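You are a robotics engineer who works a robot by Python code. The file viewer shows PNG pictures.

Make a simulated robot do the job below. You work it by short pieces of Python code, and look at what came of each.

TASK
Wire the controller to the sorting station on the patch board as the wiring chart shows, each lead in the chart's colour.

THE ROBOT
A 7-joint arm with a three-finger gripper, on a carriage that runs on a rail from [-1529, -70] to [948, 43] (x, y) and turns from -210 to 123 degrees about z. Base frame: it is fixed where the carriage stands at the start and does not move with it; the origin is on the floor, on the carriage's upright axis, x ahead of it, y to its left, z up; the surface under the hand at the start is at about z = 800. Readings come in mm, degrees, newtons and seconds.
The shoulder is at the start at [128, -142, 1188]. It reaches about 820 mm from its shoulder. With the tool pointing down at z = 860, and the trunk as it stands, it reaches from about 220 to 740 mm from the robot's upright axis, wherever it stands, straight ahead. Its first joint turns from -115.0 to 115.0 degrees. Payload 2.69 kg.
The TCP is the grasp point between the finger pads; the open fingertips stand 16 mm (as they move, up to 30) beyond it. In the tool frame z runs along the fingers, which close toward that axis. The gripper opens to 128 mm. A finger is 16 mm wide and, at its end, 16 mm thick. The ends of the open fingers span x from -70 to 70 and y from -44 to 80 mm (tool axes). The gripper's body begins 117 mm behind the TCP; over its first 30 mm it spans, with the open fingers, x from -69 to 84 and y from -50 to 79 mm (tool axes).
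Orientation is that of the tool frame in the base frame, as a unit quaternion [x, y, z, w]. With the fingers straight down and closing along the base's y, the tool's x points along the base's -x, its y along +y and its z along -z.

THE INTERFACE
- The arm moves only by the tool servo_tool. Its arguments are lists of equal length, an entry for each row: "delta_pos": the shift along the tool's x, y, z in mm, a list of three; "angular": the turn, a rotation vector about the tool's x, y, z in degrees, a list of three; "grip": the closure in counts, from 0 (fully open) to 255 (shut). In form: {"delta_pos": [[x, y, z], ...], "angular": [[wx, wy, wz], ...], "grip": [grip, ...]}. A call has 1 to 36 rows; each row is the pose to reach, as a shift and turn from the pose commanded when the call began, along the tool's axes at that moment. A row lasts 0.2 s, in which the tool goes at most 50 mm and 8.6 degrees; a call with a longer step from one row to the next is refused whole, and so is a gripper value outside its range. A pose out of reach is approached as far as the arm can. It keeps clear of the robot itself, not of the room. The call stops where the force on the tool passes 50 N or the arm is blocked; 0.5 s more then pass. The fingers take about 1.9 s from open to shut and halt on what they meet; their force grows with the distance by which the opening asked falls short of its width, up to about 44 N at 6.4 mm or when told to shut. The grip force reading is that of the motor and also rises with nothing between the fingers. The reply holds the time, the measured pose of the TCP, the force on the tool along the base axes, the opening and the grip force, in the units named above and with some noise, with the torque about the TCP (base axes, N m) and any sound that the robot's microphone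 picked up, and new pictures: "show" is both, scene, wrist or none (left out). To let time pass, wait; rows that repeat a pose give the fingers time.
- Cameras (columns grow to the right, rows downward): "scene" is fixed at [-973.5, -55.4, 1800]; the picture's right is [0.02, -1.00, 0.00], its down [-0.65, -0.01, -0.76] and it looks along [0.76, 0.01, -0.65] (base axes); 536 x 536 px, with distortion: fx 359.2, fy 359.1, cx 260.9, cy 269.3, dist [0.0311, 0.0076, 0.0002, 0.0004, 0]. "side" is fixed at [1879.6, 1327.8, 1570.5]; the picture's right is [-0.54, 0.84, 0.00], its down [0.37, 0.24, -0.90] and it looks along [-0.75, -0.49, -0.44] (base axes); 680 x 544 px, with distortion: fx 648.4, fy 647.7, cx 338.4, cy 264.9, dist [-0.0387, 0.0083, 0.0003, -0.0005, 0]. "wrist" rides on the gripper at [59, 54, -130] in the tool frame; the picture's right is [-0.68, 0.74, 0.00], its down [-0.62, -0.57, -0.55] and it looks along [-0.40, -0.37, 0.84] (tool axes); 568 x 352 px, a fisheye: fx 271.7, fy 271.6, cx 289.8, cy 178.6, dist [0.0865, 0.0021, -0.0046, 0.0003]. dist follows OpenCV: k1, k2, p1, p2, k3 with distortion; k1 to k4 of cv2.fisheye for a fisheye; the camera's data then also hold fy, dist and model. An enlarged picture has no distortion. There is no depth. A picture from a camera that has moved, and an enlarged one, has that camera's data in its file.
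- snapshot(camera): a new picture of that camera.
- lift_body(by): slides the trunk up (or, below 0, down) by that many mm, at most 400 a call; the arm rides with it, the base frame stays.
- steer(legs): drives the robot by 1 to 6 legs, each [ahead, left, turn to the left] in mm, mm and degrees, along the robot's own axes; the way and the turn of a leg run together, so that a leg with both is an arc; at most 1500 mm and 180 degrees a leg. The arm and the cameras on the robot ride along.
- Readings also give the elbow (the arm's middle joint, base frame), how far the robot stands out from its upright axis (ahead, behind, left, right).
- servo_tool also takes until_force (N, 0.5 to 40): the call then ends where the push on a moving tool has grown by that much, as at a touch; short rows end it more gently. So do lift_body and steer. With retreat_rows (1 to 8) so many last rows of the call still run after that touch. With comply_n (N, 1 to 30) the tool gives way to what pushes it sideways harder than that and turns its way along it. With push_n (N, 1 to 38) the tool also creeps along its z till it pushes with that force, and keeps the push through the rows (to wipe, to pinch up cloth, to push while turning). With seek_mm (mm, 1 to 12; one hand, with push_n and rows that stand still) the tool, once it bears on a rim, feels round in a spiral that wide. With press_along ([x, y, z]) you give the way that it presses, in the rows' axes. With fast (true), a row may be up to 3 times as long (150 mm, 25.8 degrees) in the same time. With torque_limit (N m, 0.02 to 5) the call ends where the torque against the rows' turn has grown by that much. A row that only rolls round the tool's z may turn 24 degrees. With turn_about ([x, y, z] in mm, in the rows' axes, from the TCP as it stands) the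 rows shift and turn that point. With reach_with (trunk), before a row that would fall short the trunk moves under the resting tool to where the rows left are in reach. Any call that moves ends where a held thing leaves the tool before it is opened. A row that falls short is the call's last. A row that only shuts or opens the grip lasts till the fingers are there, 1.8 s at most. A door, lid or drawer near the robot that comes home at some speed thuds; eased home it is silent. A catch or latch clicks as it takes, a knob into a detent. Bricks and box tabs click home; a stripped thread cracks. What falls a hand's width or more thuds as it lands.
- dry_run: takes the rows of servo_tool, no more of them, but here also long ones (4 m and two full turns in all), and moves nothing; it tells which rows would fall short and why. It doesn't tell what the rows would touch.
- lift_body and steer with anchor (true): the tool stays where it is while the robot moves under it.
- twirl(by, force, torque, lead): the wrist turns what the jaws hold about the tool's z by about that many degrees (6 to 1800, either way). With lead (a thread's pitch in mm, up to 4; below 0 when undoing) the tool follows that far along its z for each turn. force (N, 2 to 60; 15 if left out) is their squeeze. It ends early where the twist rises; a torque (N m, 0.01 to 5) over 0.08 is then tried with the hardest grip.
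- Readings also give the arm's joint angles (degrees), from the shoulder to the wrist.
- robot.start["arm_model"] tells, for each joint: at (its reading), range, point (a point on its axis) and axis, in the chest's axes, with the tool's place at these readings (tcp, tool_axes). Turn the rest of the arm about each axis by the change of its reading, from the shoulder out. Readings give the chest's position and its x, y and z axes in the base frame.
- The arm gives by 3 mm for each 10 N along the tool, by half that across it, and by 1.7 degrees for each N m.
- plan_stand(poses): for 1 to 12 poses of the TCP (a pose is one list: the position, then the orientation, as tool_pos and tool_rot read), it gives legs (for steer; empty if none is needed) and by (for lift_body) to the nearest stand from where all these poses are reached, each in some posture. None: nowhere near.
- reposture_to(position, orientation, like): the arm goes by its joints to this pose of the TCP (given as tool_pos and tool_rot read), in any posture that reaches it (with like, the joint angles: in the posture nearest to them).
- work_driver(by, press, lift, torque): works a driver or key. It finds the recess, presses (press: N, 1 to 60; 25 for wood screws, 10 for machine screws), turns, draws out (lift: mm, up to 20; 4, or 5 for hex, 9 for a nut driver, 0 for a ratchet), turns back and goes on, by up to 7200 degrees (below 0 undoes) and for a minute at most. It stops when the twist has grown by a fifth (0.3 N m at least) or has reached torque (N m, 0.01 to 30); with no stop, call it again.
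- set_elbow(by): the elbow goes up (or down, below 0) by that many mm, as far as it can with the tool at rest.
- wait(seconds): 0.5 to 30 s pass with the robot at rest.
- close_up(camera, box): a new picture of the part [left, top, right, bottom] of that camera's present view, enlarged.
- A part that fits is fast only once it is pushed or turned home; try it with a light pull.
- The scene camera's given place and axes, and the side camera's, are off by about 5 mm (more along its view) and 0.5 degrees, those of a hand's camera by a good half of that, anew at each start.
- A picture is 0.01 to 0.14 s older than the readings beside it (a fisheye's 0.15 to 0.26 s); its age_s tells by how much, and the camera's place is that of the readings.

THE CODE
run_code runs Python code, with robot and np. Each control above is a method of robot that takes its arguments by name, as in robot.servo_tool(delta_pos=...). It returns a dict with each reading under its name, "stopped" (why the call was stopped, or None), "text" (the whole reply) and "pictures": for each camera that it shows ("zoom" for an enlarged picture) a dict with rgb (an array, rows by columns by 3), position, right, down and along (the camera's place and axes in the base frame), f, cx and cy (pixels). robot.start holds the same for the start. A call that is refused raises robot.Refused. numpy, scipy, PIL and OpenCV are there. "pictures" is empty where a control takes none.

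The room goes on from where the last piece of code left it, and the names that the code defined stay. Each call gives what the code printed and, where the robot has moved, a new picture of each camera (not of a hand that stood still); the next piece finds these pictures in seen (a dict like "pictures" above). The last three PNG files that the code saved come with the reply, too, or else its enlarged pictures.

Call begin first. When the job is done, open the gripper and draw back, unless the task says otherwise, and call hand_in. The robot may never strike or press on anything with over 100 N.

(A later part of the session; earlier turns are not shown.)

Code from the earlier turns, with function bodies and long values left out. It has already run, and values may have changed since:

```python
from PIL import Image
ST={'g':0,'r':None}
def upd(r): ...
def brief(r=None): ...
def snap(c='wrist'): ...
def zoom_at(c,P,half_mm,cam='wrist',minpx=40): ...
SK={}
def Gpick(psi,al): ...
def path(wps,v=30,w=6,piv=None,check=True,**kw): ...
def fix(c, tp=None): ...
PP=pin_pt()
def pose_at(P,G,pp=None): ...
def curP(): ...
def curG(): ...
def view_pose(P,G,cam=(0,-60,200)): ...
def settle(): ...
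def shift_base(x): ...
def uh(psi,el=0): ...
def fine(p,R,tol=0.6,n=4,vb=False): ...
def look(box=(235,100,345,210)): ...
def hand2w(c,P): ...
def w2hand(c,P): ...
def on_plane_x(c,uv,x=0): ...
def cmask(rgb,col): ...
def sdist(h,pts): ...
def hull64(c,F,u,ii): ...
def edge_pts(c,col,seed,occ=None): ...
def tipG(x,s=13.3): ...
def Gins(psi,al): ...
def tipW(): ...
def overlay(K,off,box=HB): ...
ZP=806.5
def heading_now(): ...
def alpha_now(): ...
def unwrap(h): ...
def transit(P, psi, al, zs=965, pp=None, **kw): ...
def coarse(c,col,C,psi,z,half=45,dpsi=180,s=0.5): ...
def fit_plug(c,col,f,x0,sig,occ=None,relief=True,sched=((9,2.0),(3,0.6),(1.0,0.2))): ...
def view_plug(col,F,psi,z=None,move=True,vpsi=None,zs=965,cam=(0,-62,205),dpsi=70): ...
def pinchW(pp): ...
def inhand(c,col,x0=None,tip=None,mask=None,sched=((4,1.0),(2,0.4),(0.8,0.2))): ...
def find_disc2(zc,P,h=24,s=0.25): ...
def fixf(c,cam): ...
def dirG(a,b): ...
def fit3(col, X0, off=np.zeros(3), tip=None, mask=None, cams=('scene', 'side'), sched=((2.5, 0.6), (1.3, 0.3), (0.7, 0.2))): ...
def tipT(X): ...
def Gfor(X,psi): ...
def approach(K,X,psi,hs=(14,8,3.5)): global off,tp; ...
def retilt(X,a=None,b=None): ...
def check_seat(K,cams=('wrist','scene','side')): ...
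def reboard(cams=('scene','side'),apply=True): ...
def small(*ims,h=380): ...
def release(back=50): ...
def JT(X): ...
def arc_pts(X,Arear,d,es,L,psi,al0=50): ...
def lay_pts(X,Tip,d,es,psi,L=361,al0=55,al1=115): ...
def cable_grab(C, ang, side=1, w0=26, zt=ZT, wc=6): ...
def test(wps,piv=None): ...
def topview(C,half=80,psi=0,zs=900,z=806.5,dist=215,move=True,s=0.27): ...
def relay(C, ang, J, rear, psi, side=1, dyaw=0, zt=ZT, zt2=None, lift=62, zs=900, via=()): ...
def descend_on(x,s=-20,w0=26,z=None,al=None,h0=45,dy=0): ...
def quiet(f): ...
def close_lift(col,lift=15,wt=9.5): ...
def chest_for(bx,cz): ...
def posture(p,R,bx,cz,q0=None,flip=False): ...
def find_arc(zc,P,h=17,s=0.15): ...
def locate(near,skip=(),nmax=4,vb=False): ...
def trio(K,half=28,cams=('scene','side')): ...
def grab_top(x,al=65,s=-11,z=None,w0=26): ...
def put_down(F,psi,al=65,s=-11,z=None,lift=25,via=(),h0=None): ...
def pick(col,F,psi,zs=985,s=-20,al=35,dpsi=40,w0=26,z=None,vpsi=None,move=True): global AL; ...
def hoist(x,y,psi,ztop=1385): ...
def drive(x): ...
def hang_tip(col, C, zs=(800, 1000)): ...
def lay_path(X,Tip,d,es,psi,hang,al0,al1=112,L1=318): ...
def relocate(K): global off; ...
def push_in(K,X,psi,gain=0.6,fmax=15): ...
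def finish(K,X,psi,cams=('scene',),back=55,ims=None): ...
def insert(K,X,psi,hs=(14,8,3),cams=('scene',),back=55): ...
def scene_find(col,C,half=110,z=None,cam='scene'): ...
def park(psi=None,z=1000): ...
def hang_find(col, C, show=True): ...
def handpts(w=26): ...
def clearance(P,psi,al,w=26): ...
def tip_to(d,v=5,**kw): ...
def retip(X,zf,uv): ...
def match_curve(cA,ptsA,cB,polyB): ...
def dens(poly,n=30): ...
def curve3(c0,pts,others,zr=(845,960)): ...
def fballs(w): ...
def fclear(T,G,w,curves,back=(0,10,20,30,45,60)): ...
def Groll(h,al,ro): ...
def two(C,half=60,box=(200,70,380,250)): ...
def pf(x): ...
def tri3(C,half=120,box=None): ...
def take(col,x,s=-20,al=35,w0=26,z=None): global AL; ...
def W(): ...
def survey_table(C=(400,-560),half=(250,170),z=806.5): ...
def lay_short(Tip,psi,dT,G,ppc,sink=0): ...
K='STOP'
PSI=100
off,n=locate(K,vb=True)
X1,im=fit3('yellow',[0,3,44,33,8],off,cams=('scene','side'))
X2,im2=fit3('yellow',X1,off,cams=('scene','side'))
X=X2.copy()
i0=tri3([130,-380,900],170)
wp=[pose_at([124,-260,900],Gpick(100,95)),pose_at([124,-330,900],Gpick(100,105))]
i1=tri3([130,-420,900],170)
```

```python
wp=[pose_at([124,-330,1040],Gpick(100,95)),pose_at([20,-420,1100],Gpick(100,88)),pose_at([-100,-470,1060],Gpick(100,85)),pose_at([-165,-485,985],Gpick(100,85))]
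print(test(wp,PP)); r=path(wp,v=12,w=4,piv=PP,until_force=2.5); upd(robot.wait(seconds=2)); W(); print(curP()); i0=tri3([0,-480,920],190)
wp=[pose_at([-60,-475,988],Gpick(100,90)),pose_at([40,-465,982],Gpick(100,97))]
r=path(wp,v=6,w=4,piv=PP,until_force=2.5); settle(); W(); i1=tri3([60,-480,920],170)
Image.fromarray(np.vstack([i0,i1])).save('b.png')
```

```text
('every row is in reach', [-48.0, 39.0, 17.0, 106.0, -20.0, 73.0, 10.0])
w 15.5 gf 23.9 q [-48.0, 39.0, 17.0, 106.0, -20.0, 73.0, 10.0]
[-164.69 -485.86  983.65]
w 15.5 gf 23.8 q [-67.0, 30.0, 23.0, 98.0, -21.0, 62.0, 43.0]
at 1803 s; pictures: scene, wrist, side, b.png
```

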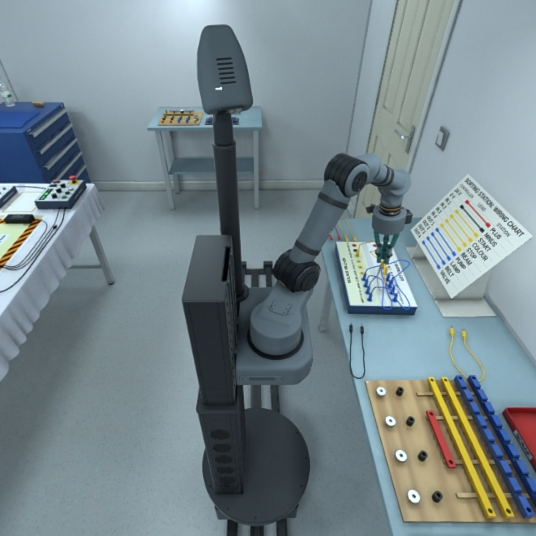

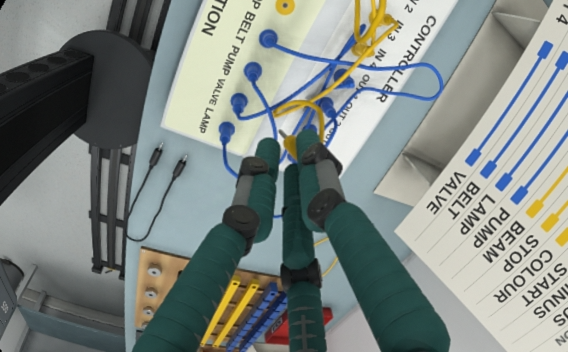

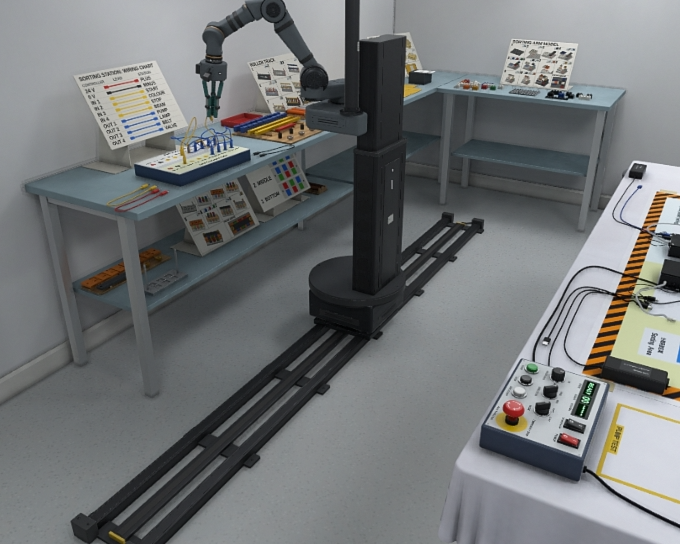

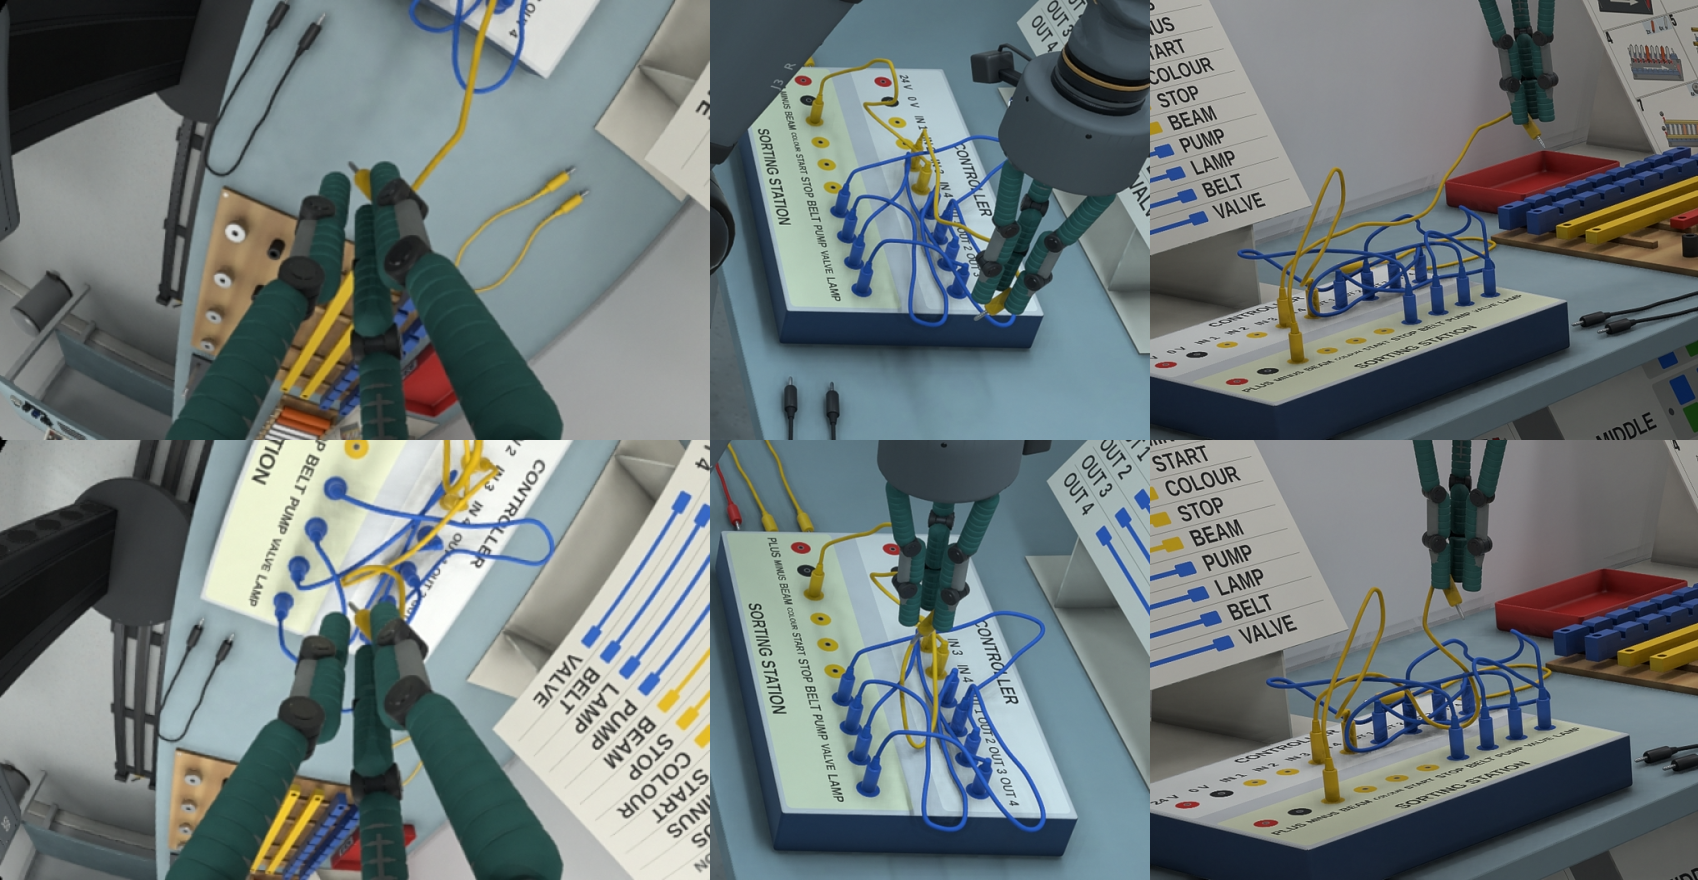

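```python
wp=[pose_at([95,-445,972],Gpick(100,107)),pose_at([128,-425,950],Gpick(100,118))]
r=path(wp,v=6,w=4,piv=PP,until_force=2.5); settle(); W(); i0=tri3([100,-460,910],120,box=(170,40,410,280))
off,n=locate(K); print(tip_to([4,0,24],v=5)); W(); i1=tri3([110,-440,890],90,box=(200,70,380,250))
Image.fromarray(np.vstack([i0,i1])).save('b.png')
```

```text
w 15.5 gf 23.9 q [-96.0, 46.0, 30.0, 105.0, -49.0, 34.0, 96.0]
[ 1.07  0.03 23.99]
w 15.5 gf 23.6 q [-99.0, 42.0, 38.0, 111.0, -87.0, 36.0, 136.0]
at 1812 s; pictures: scene, wrist, side, b.png
```

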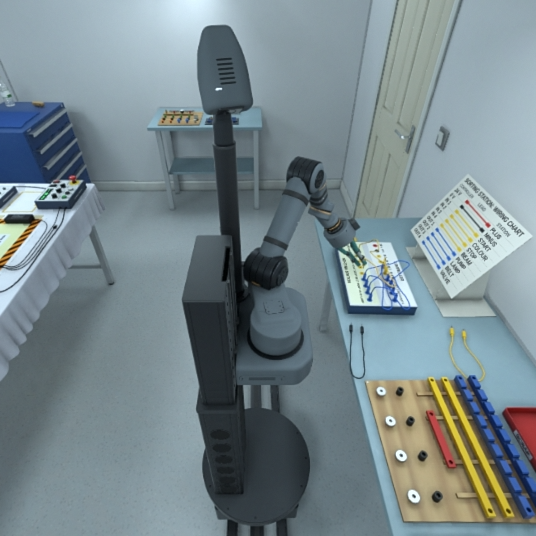

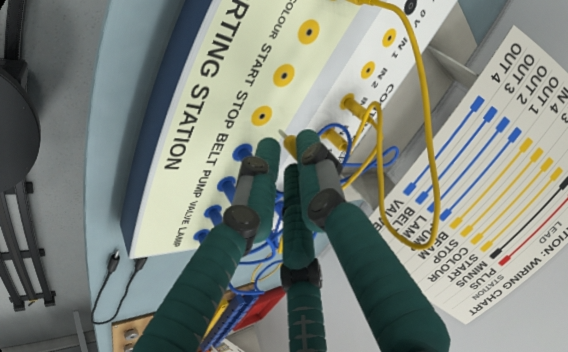

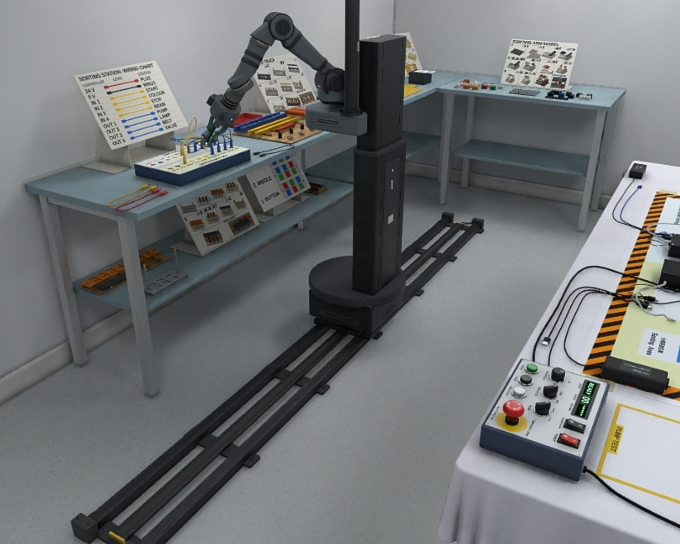

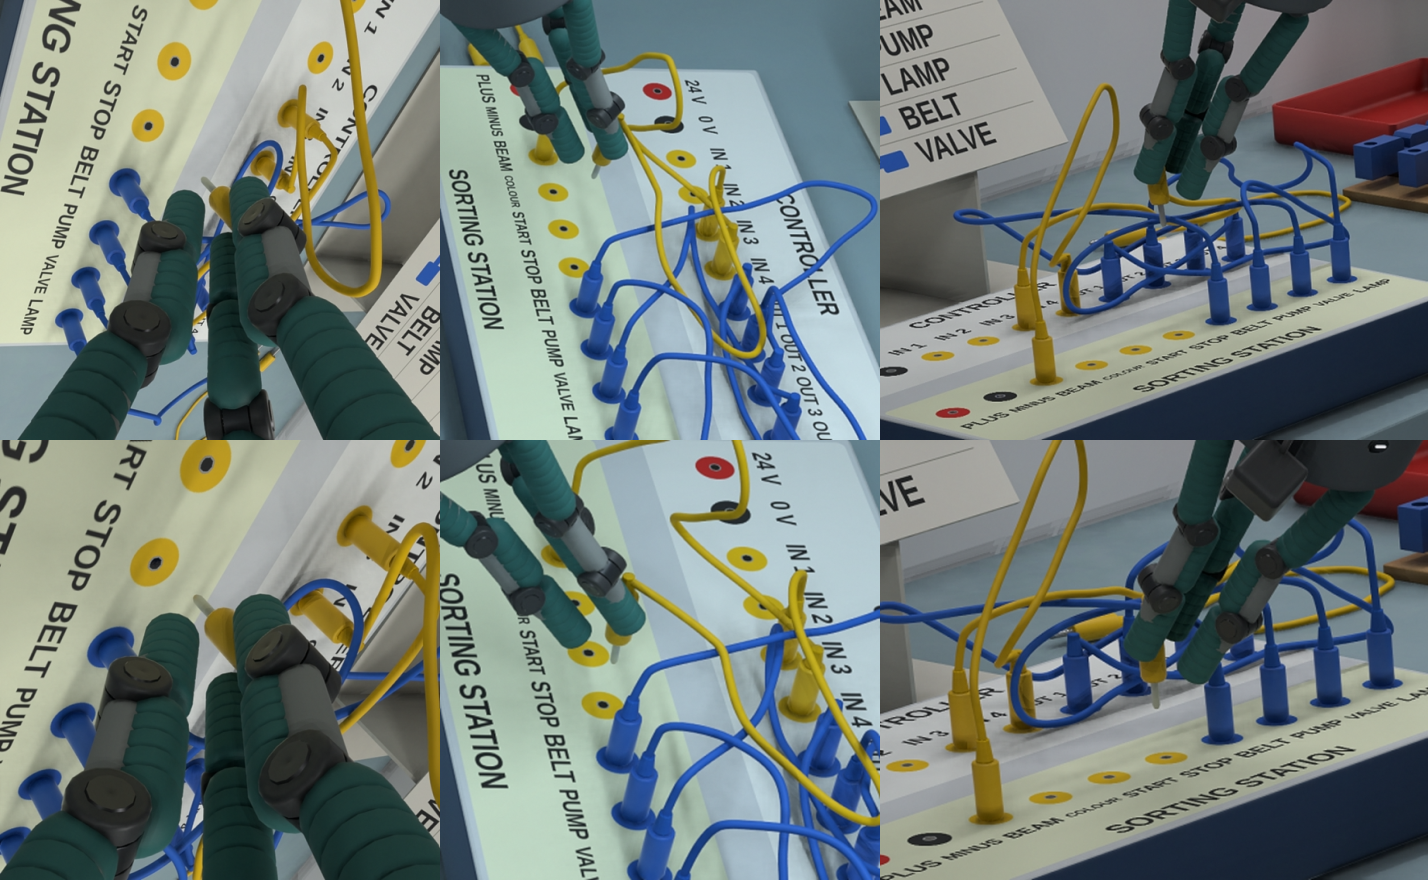

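```python
off,n=locate(K); X1,im=fit3('yellow',X,off,cams=('scene','side')); print(X)
X=0.5*(X+X1); tp=tipT(X); G=Gfor(X,PSI)
approach(K,X,PSI,hs=(14,8,3)); W()
Image.fromarray(np.vstack([im,trio(K)])).save('a.png')
```

```text
fit3 [-1.94  2.22 44.38 37.47 -4.77] [134, 27, 59] [0.15, 0.25, 0.18]
[-2.29  2.19 44.47 36.85 -5.63]
h 14 [-0.03  0.42 15.19] 4 [0.15, 0.32, 0.31]
h 8 [0.15 0.82 7.98] 4 [-0.03, -0.34, 0.22]
h 3 [ 0.1  -0.95  2.01] 4 [-0.16, 0.03, 0.24]
w 15.5 gf 24.0 q [-102.0, 46.0, 42.0, 112.0, -95.0, 34.0, 146.0]
at 1817 s; pictures: scene, wrist, side, a.png
```

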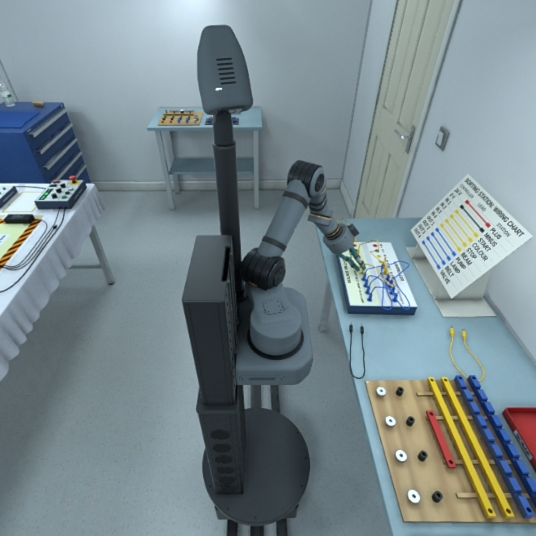

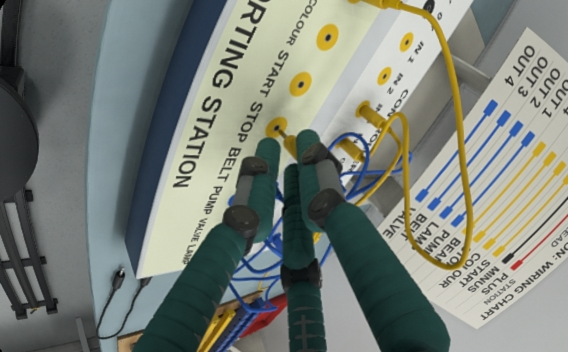

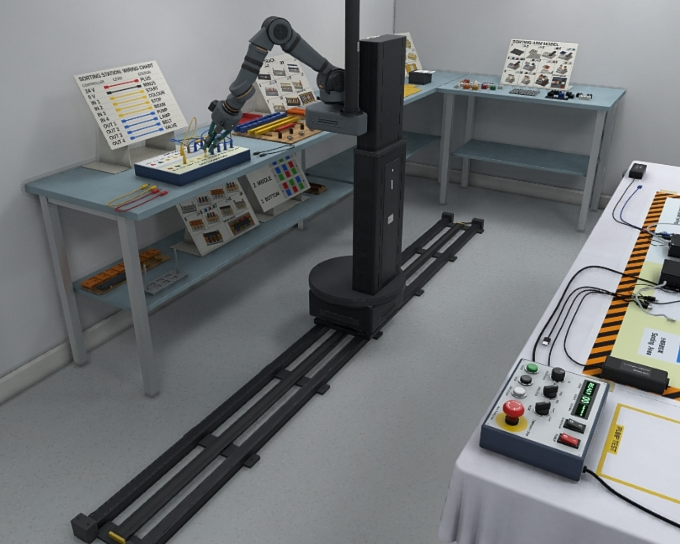

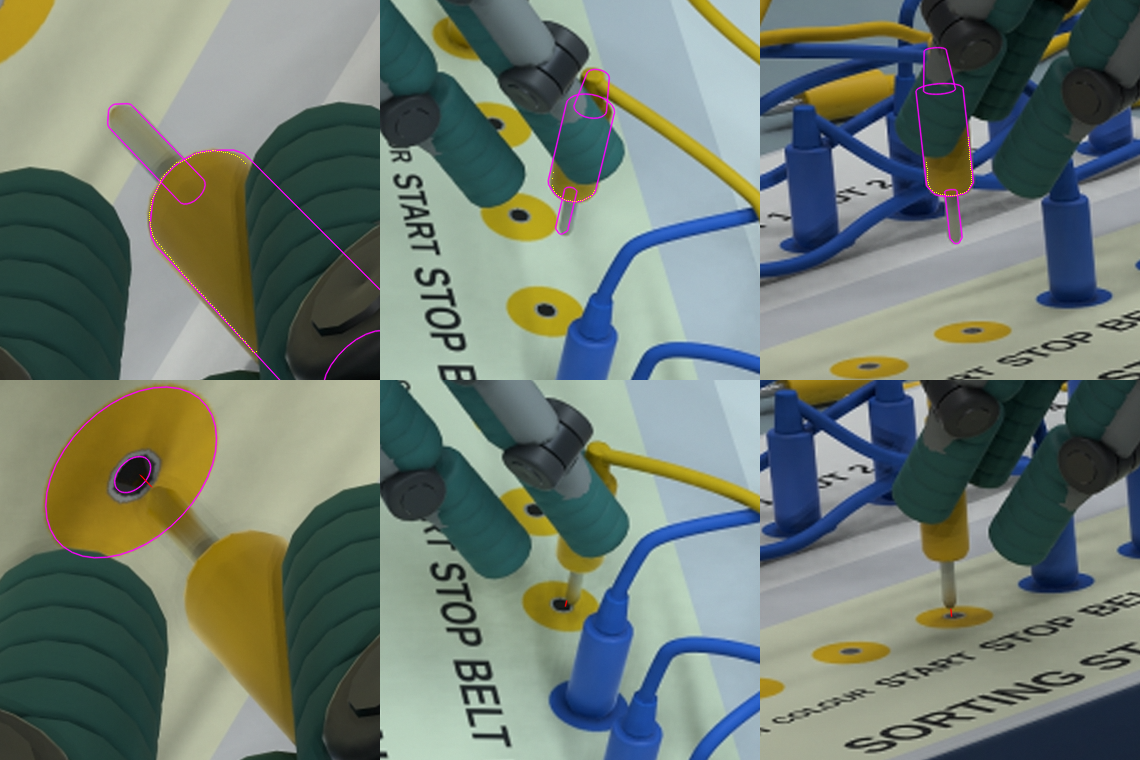

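```python
ok=finish(K,X,PSI,cams=('scene','side'),back=45); brief()
```

```text
entry [ 1.12  0.47 -3.74] [0.12, 1.44, 3.61]
push [  1.33   0.01 -12.36] 4 stopped True [0.82, 0.6, 2.59] 15.5
push [  1.42  -0.87 -13.55] 4 stopped True [1.63, 0.43, 3.25] 15.5
inserted True
pos [119.8, -371.0, 932.5] F [0.08, 0.01, 0.23] w 27.0 gf 0.0 q [-101.4, 41.5, 34.7, 116.7, -89.0, 36.5, 142.1] stop None
at 1832 s; pictures: scene, wrist, side, a.png
```

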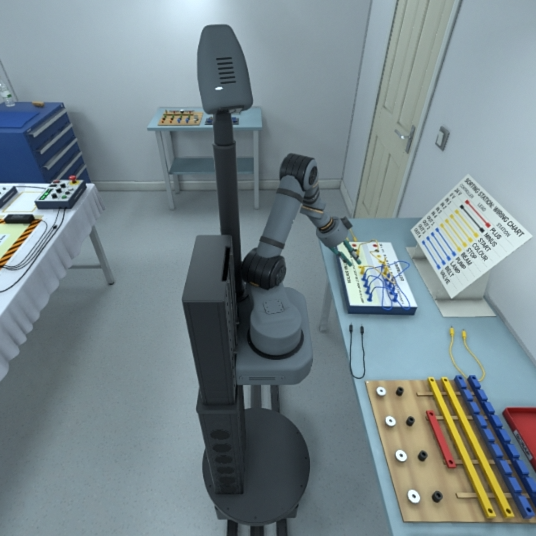

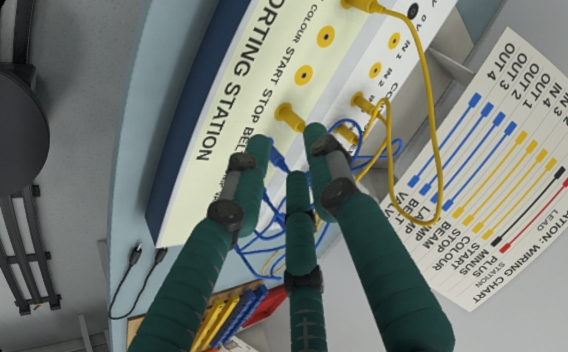

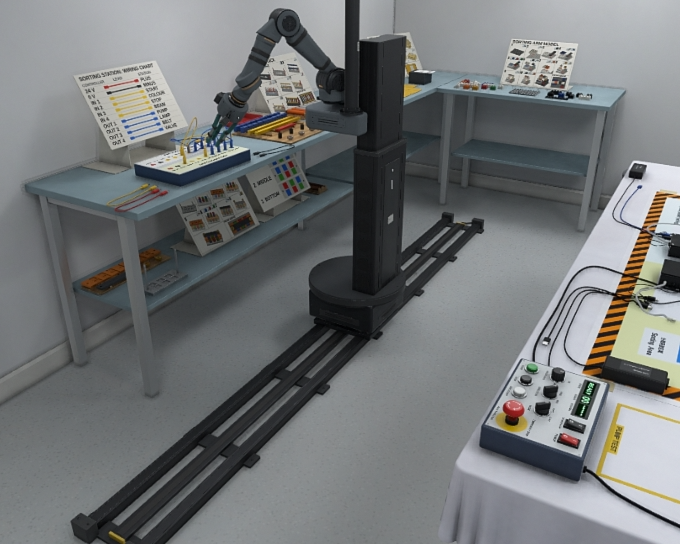

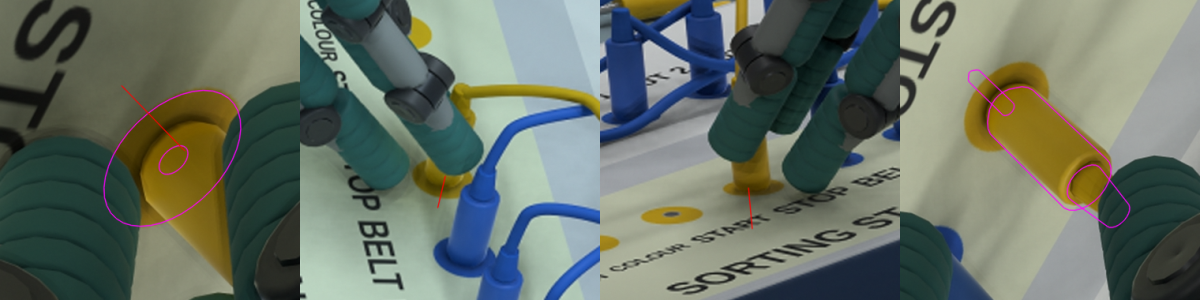

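```python
path([pose_at([150,-355,985],Gpick(100,100)),pose_at([200,-370,1040],Gpick(110,88))],v=15,piv=PP)
shift_base(-100); path([pose_at([290,-430,1040],Gpick(130,85))],v=15,piv=PP); shift_base(300); drive(470); brief()
x,e,imv=view_plug('yellow',(398,-454),182,zs=960,dpsi=25); Image.fromarray(imv).save('b.png')
P=np.array([x[0],x[1],ZP])-20*uh(x[2]); print(clearance(P,x[2],35)); assert e<0.25
X=take('yellow',x)
```

```text
base [-94.6, -7.5, -88.4] None
base [290.1, 13.9, -89.2] None
base [473.5, 18.3, -89.4] None
pos [456.6, -418.9, 1069.3] F [0.2, 0.0, 0.1] w 27.0 gf 0.0 q [-12.1, 21.1, -2.5, 117.5, -27.1, 81.1, -38.9] stop None
plug [ 398.33 -454.28  185.59] score 616 err 0.11 213
{'board': None, 'plug': (159.0, 'BEAM'), 'chart': 999}
touch along,side,z [1.3  0.9  0.43]
preload 2.82 w 15.9 15.5 gf 26.4 F [-0.11, -0.29, -0.16]
inhand [ 3.46 46.74 33.99] 0.08 pinch s 21.8 offset -1.18 w 15.5
pos [436.6, -450.1, 842.4] F [0.16, -0.23, -0.36] w 15.5 gf 26.6 q [-33.3, 11.9, 60.8, 124.9, -94.4, 63.5, 19.3] stop None
at 1876 s; pictures: scene, wrist, side, b.png, a.png
```

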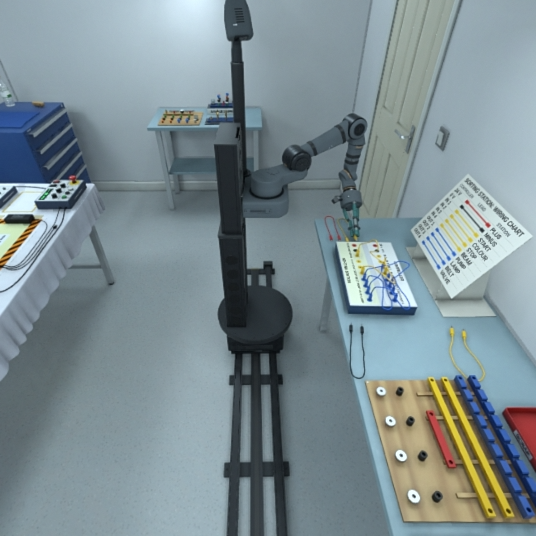

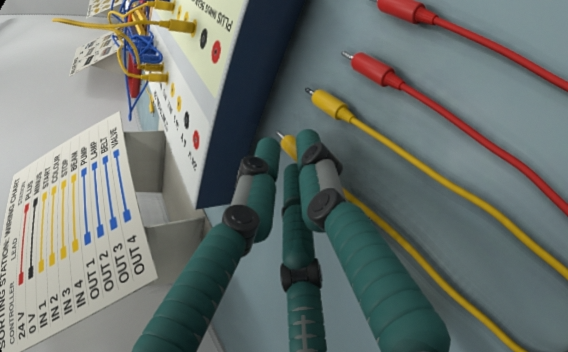

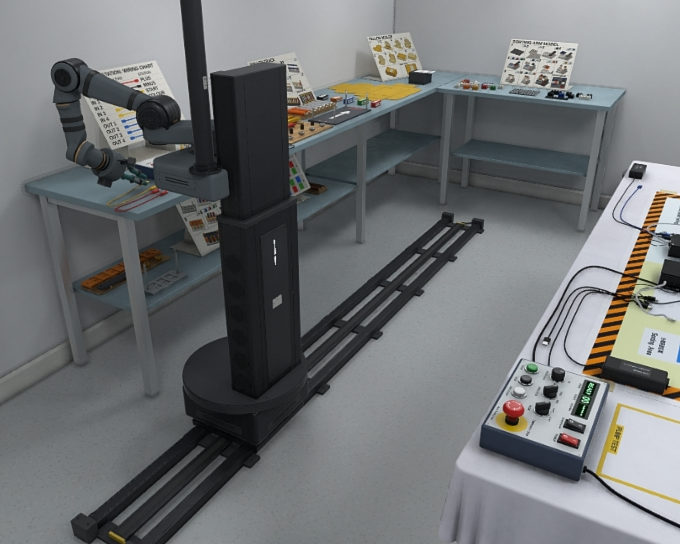

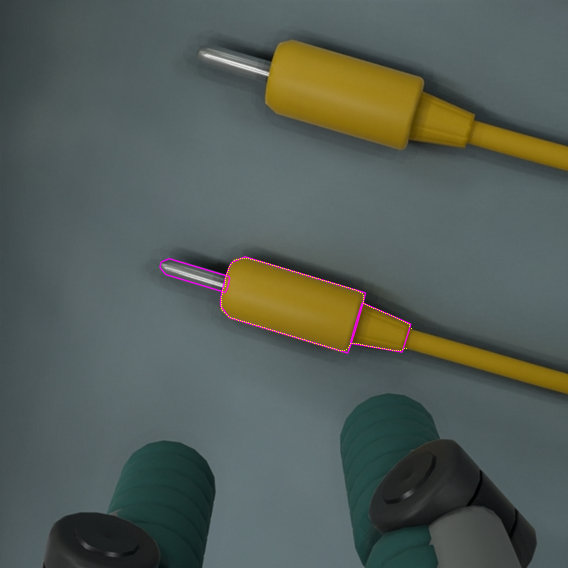

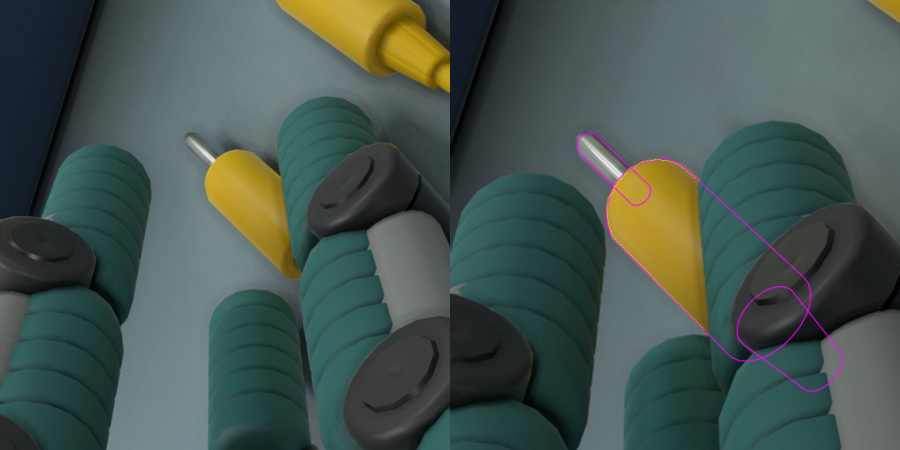

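```python
P=curP()
path([pose_at([P[0]+5,P[1]-15,870],Gpick(184,42)),pose_at([430,-530,920],Gpick(185,62)),pose_at([370,-560,940],Gpick(195,88))],piv=PP,v=10,w=4); W()
shift_base(160); W(); i0=tri3([420,-470,850],150)
path([pose_at([295,-535,932],Gpick(228,112))],piv=PP,v=10,w=4); W()
shift_base(-15); W()
K='IN2'; PSI=250; tp=tipT(X); G=Gfor(X,PSI); off=np.zeros(3)
path([pose_at(SK[K]+[30,0,24],G,tp)],piv=PP,v=8,w=4,until_force=3); settle(); W()
off,n=locate(K,vb=True); X1,im=fit3('yellow',X,off,cams=('scene','side')); print(X)
Image.fromarray(im).save('a.png'); Image.fromarray(np.vstack([i0,tri3([340,-470,850],170)])).save('b.png')
```

```text
w 15.5 gf 26.0 q [4.0, 10.0, 28.0, 99.0, -18.0, 60.0, -104.0]
base [164.2, 9.0, -89.5] None
w 15.5 gf 26.2 q [-22.0, -0.0, 31.0, 94.0, -20.0, 65.0, -68.0]
w 15.5 gf 26.0 q [-1.0, -4.0, 40.0, 86.0, -6.0, 83.0, -134.0]
base [-11.2, -1.3, -89.4] None
w 15.5 gf 25.9 q [-14.0, -9.0, 47.0, 71.0, -4.0, 85.0, -117.0]
w 15.5 gf 26.0 q [-8.0, -10.0, 60.0, 57.0, -15.0, 110.0, -152.0]
loc [('IN2', 1, np.float64(9.52)), ('IN1', 1, np.float64(9.57)), ('IN3', 0.9, np.float64(9.6)), ('COLOUR', 1.0, np.float64(9.52))] [-0.18 -0.91 -0.65] res 0.12
fit3 [-0.7   3.91 45.04 38.6  -1.56] [151, 42, 94] [0.19, 0.18, 0.26]
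[ 0.    3.46 46.74 33.99  0.  ]
at 1900 s; pictures: scene, wrist, side, a.png, b.png
```

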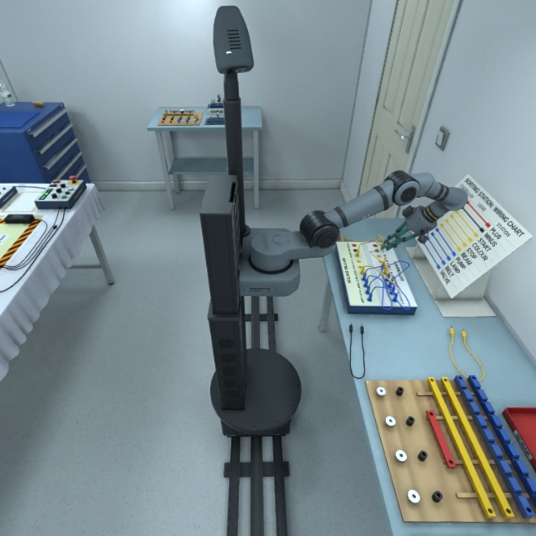

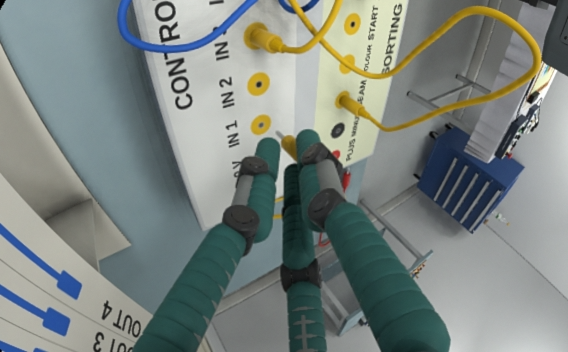

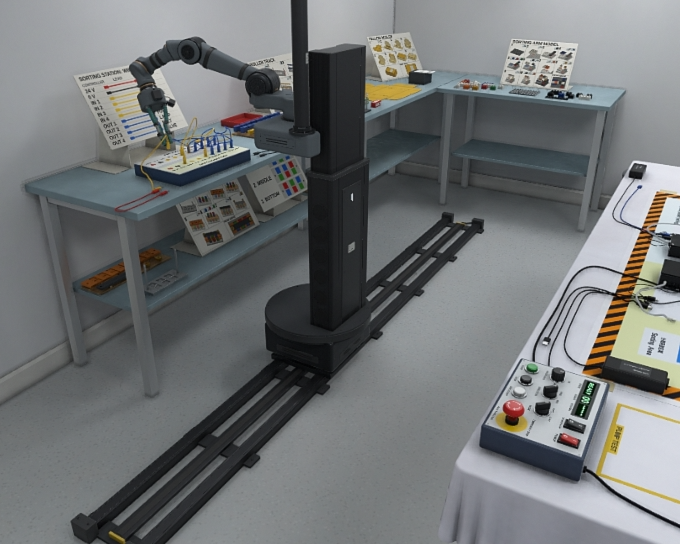

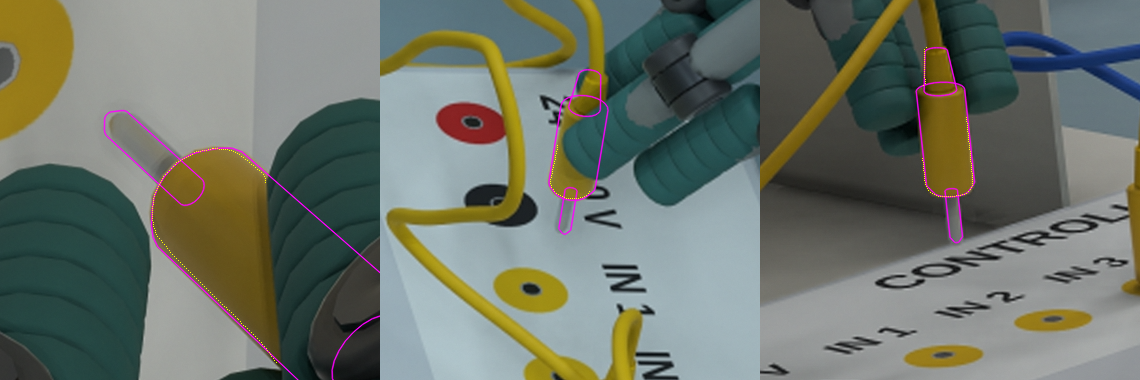

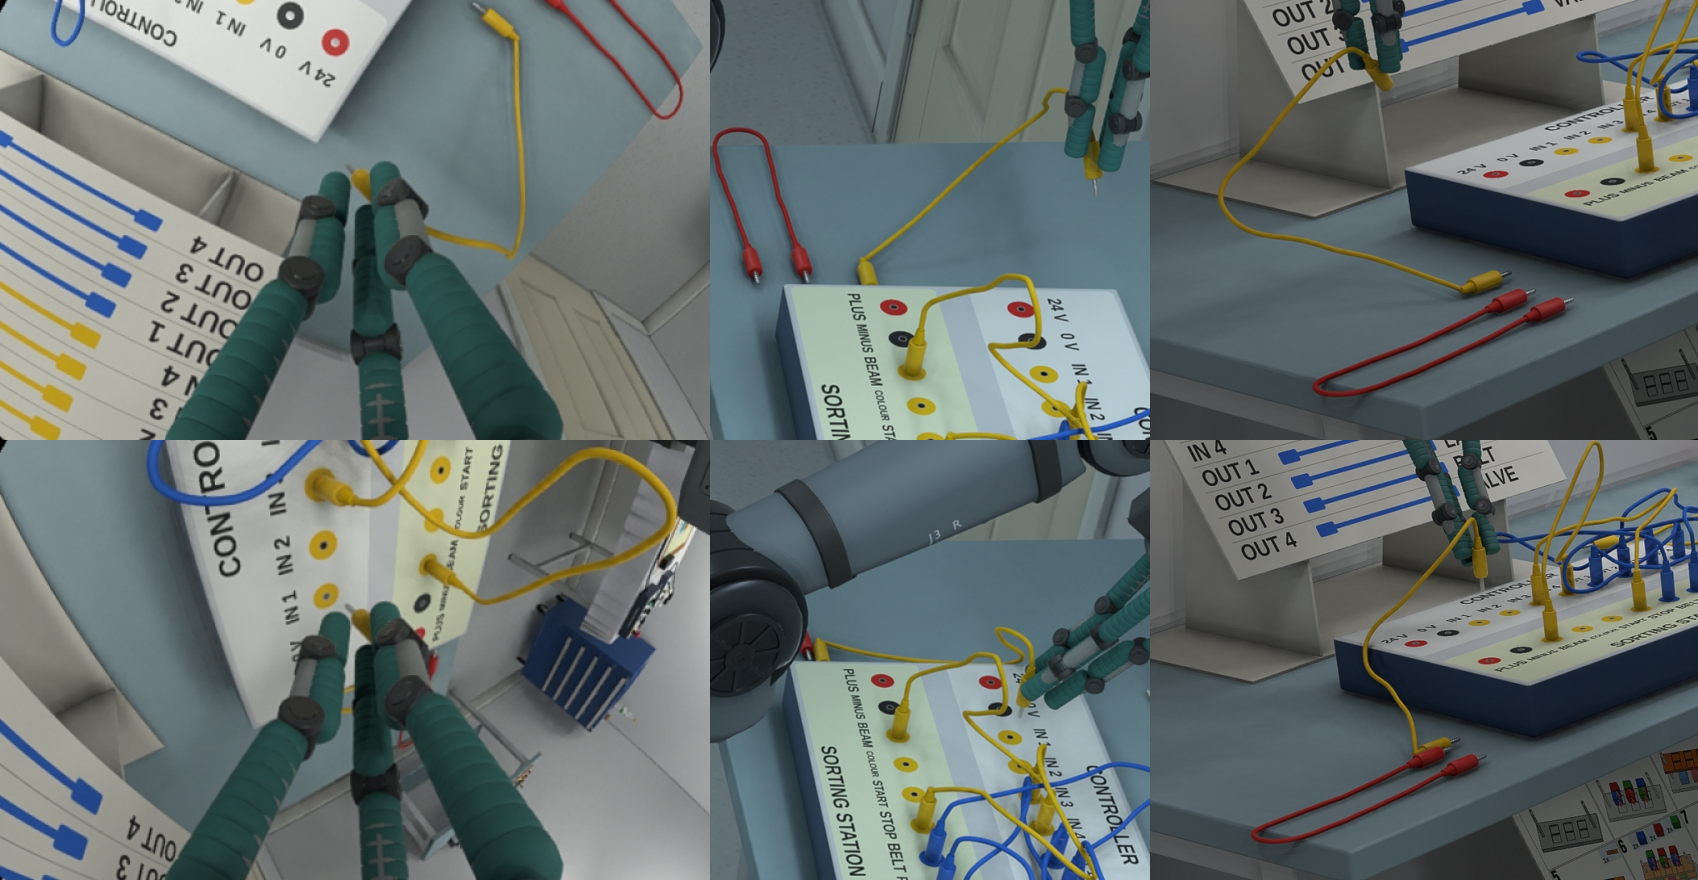

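```python
X=0.25*X+0.75*X1; tp=tipT(X); G=Gfor(X,PSI)
print(tip_to([0,0,18],v=4))
approach(K,X,PSI,hs=(12,7,2.5)); W()
X1,im=fit3('yellow',X,off,cams=('scene','side')); print(X)
Image.fromarray(np.vstack([im,trio(K)])).save('a.png')
```

```text
[ 0.92  0.75 18.07]
h 12 [ 0.12 -0.1  11.82] 4 [-0.05, -0.25, -0.79]
h 7 [-0.17  0.02  6.69] 4 [0.32, -0.03, 0.1]
h 2.5 [-0.78 -0.78  2.89] 4 [0.29, 0.17, -0.27]
w 15.5 gf 26.8 q [-5.0, -9.0, 65.0, 56.0, -15.0, 110.0, -157.0]
fit3 [-0.65  3.79 45.14 35.49 -0.14] [152, 60, 77] [0.2, 0.22, 0.18]
[-0.52  3.79 45.46 37.44 -1.17]
at 1906 s; pictures: scene, wrist, side, a.png
```

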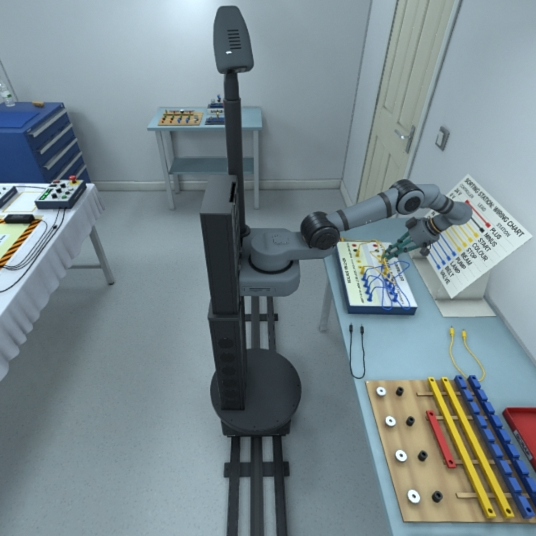

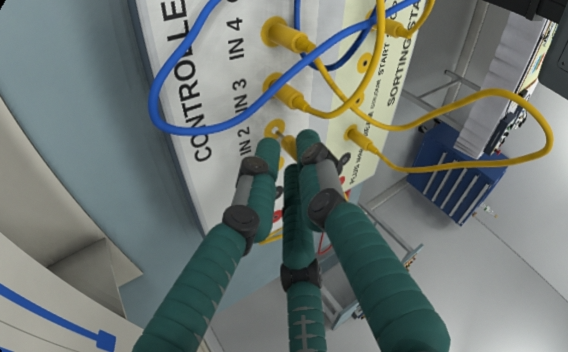

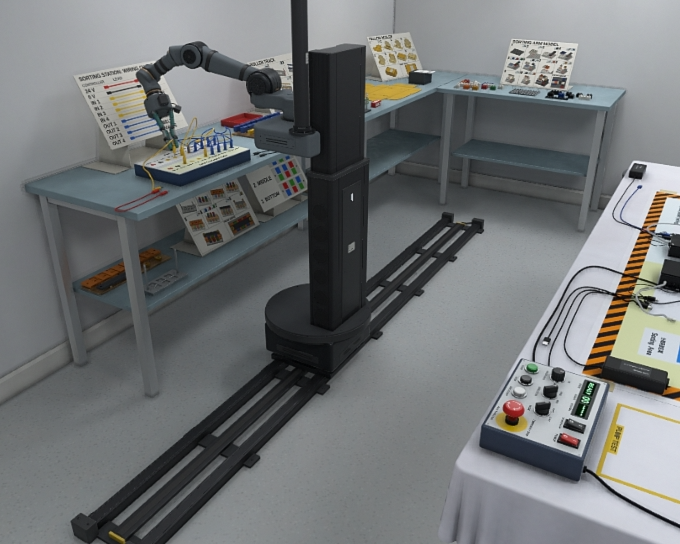

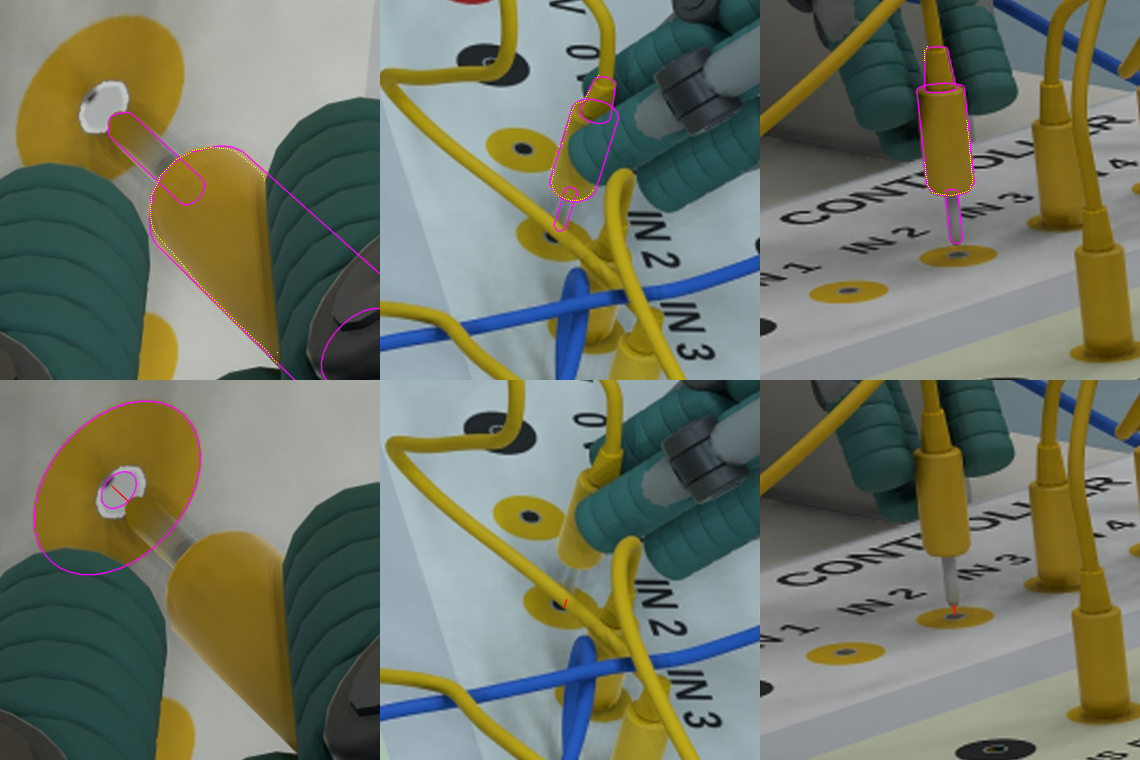

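```python
X=0.5*(X+X1); tp=tipT(X); print(tipW()-SK[K]-off)
ok=finish(K,X,PSI,cams=('scene','side'),back=40); brief()
```

```text
[-0.69 -0.68  3.01]
entry [-0.    0.83 -3.94] [-1.04, -0.58, 3.78]
push [  0.8    1.6  -13.41] 4 stopped True [-0.78, -0.06, 2.91] 15.5
inserted True
pos [183.2, -557.5, 928.4] F [-0.37, -0.42, -0.23] w 26.1 gf 0.0 q [-5.3, -7.0, 68.5, 41.6, -23.9, 126.3, -163.5] stop None
at 1918 s; pictures: scene, wrist, side, a.png
```

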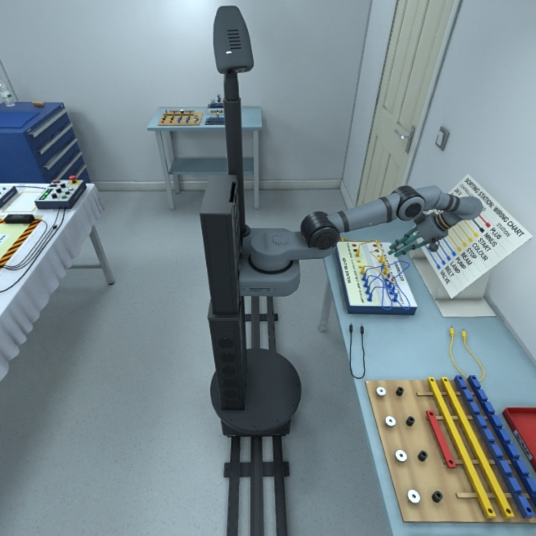

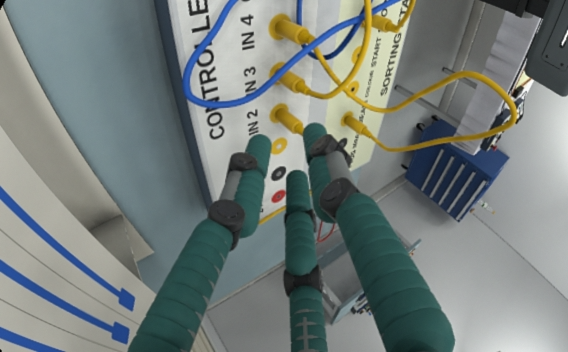

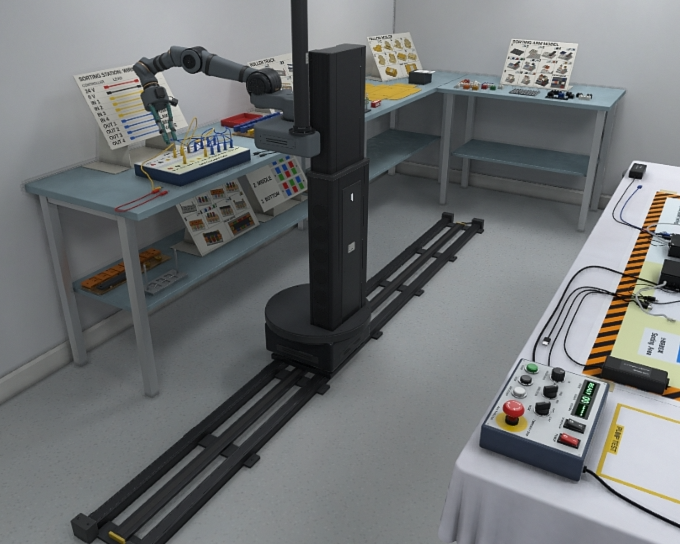

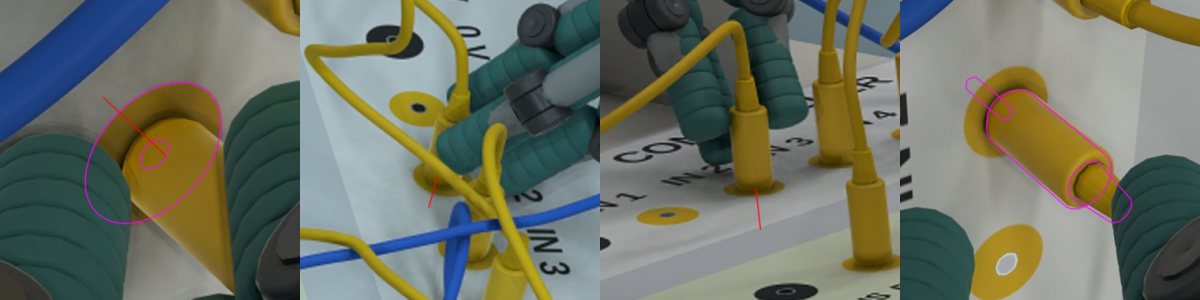

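```python
path([pose_at([195,-555,955],Gpick(238,112)),pose_at([235,-550,1000],Gpick(220,97)),pose_at([290,-530,1010],Gpick(190,88))],piv=PP,v=12)
drive(130); shift_base(280)
C=np.array([390,-450,820.])
p,R=view_pose(C,Gpick(180,82),(0,-75,280)); transit(p+R.apply(PP),180,82,zs=1000); settle(); cA=fix(zoom_at(fix(snap()),C+[-10,-10,10],140)); brief()
x,e,imv=view_plug('yellow',(396,-396),180,move=False,dpsi=60)
cD=fixf(zoom_at(fixf(snap('side'),'side'),[350,-470,850],130,'side'),'side')
Image.fromarray(np.hstack([cA['rgb'],imv])).save('a.png'); Image.fromarray(cD['rgb']).save('b.png'); print(cA['rgb'].shape)
```

```text
base [129.8, 3.3, -89.5] None
base [286.5, 11.3, -89.0] None
pos [410.4, -445.3, 961.0] F [-0.25, -0.15, 0.02] w 26.2 gf 0.1 q [-17.7, -6.0, 13.3, 127.4, -24.0, 50.2, -40.9] stop None
plug [ 392.25 -392.7   179.89] score 554 err 0.13 193
(568, 568, 3)
at 1930 s; pictures: scene, wrist, side, a.png, b.png
```

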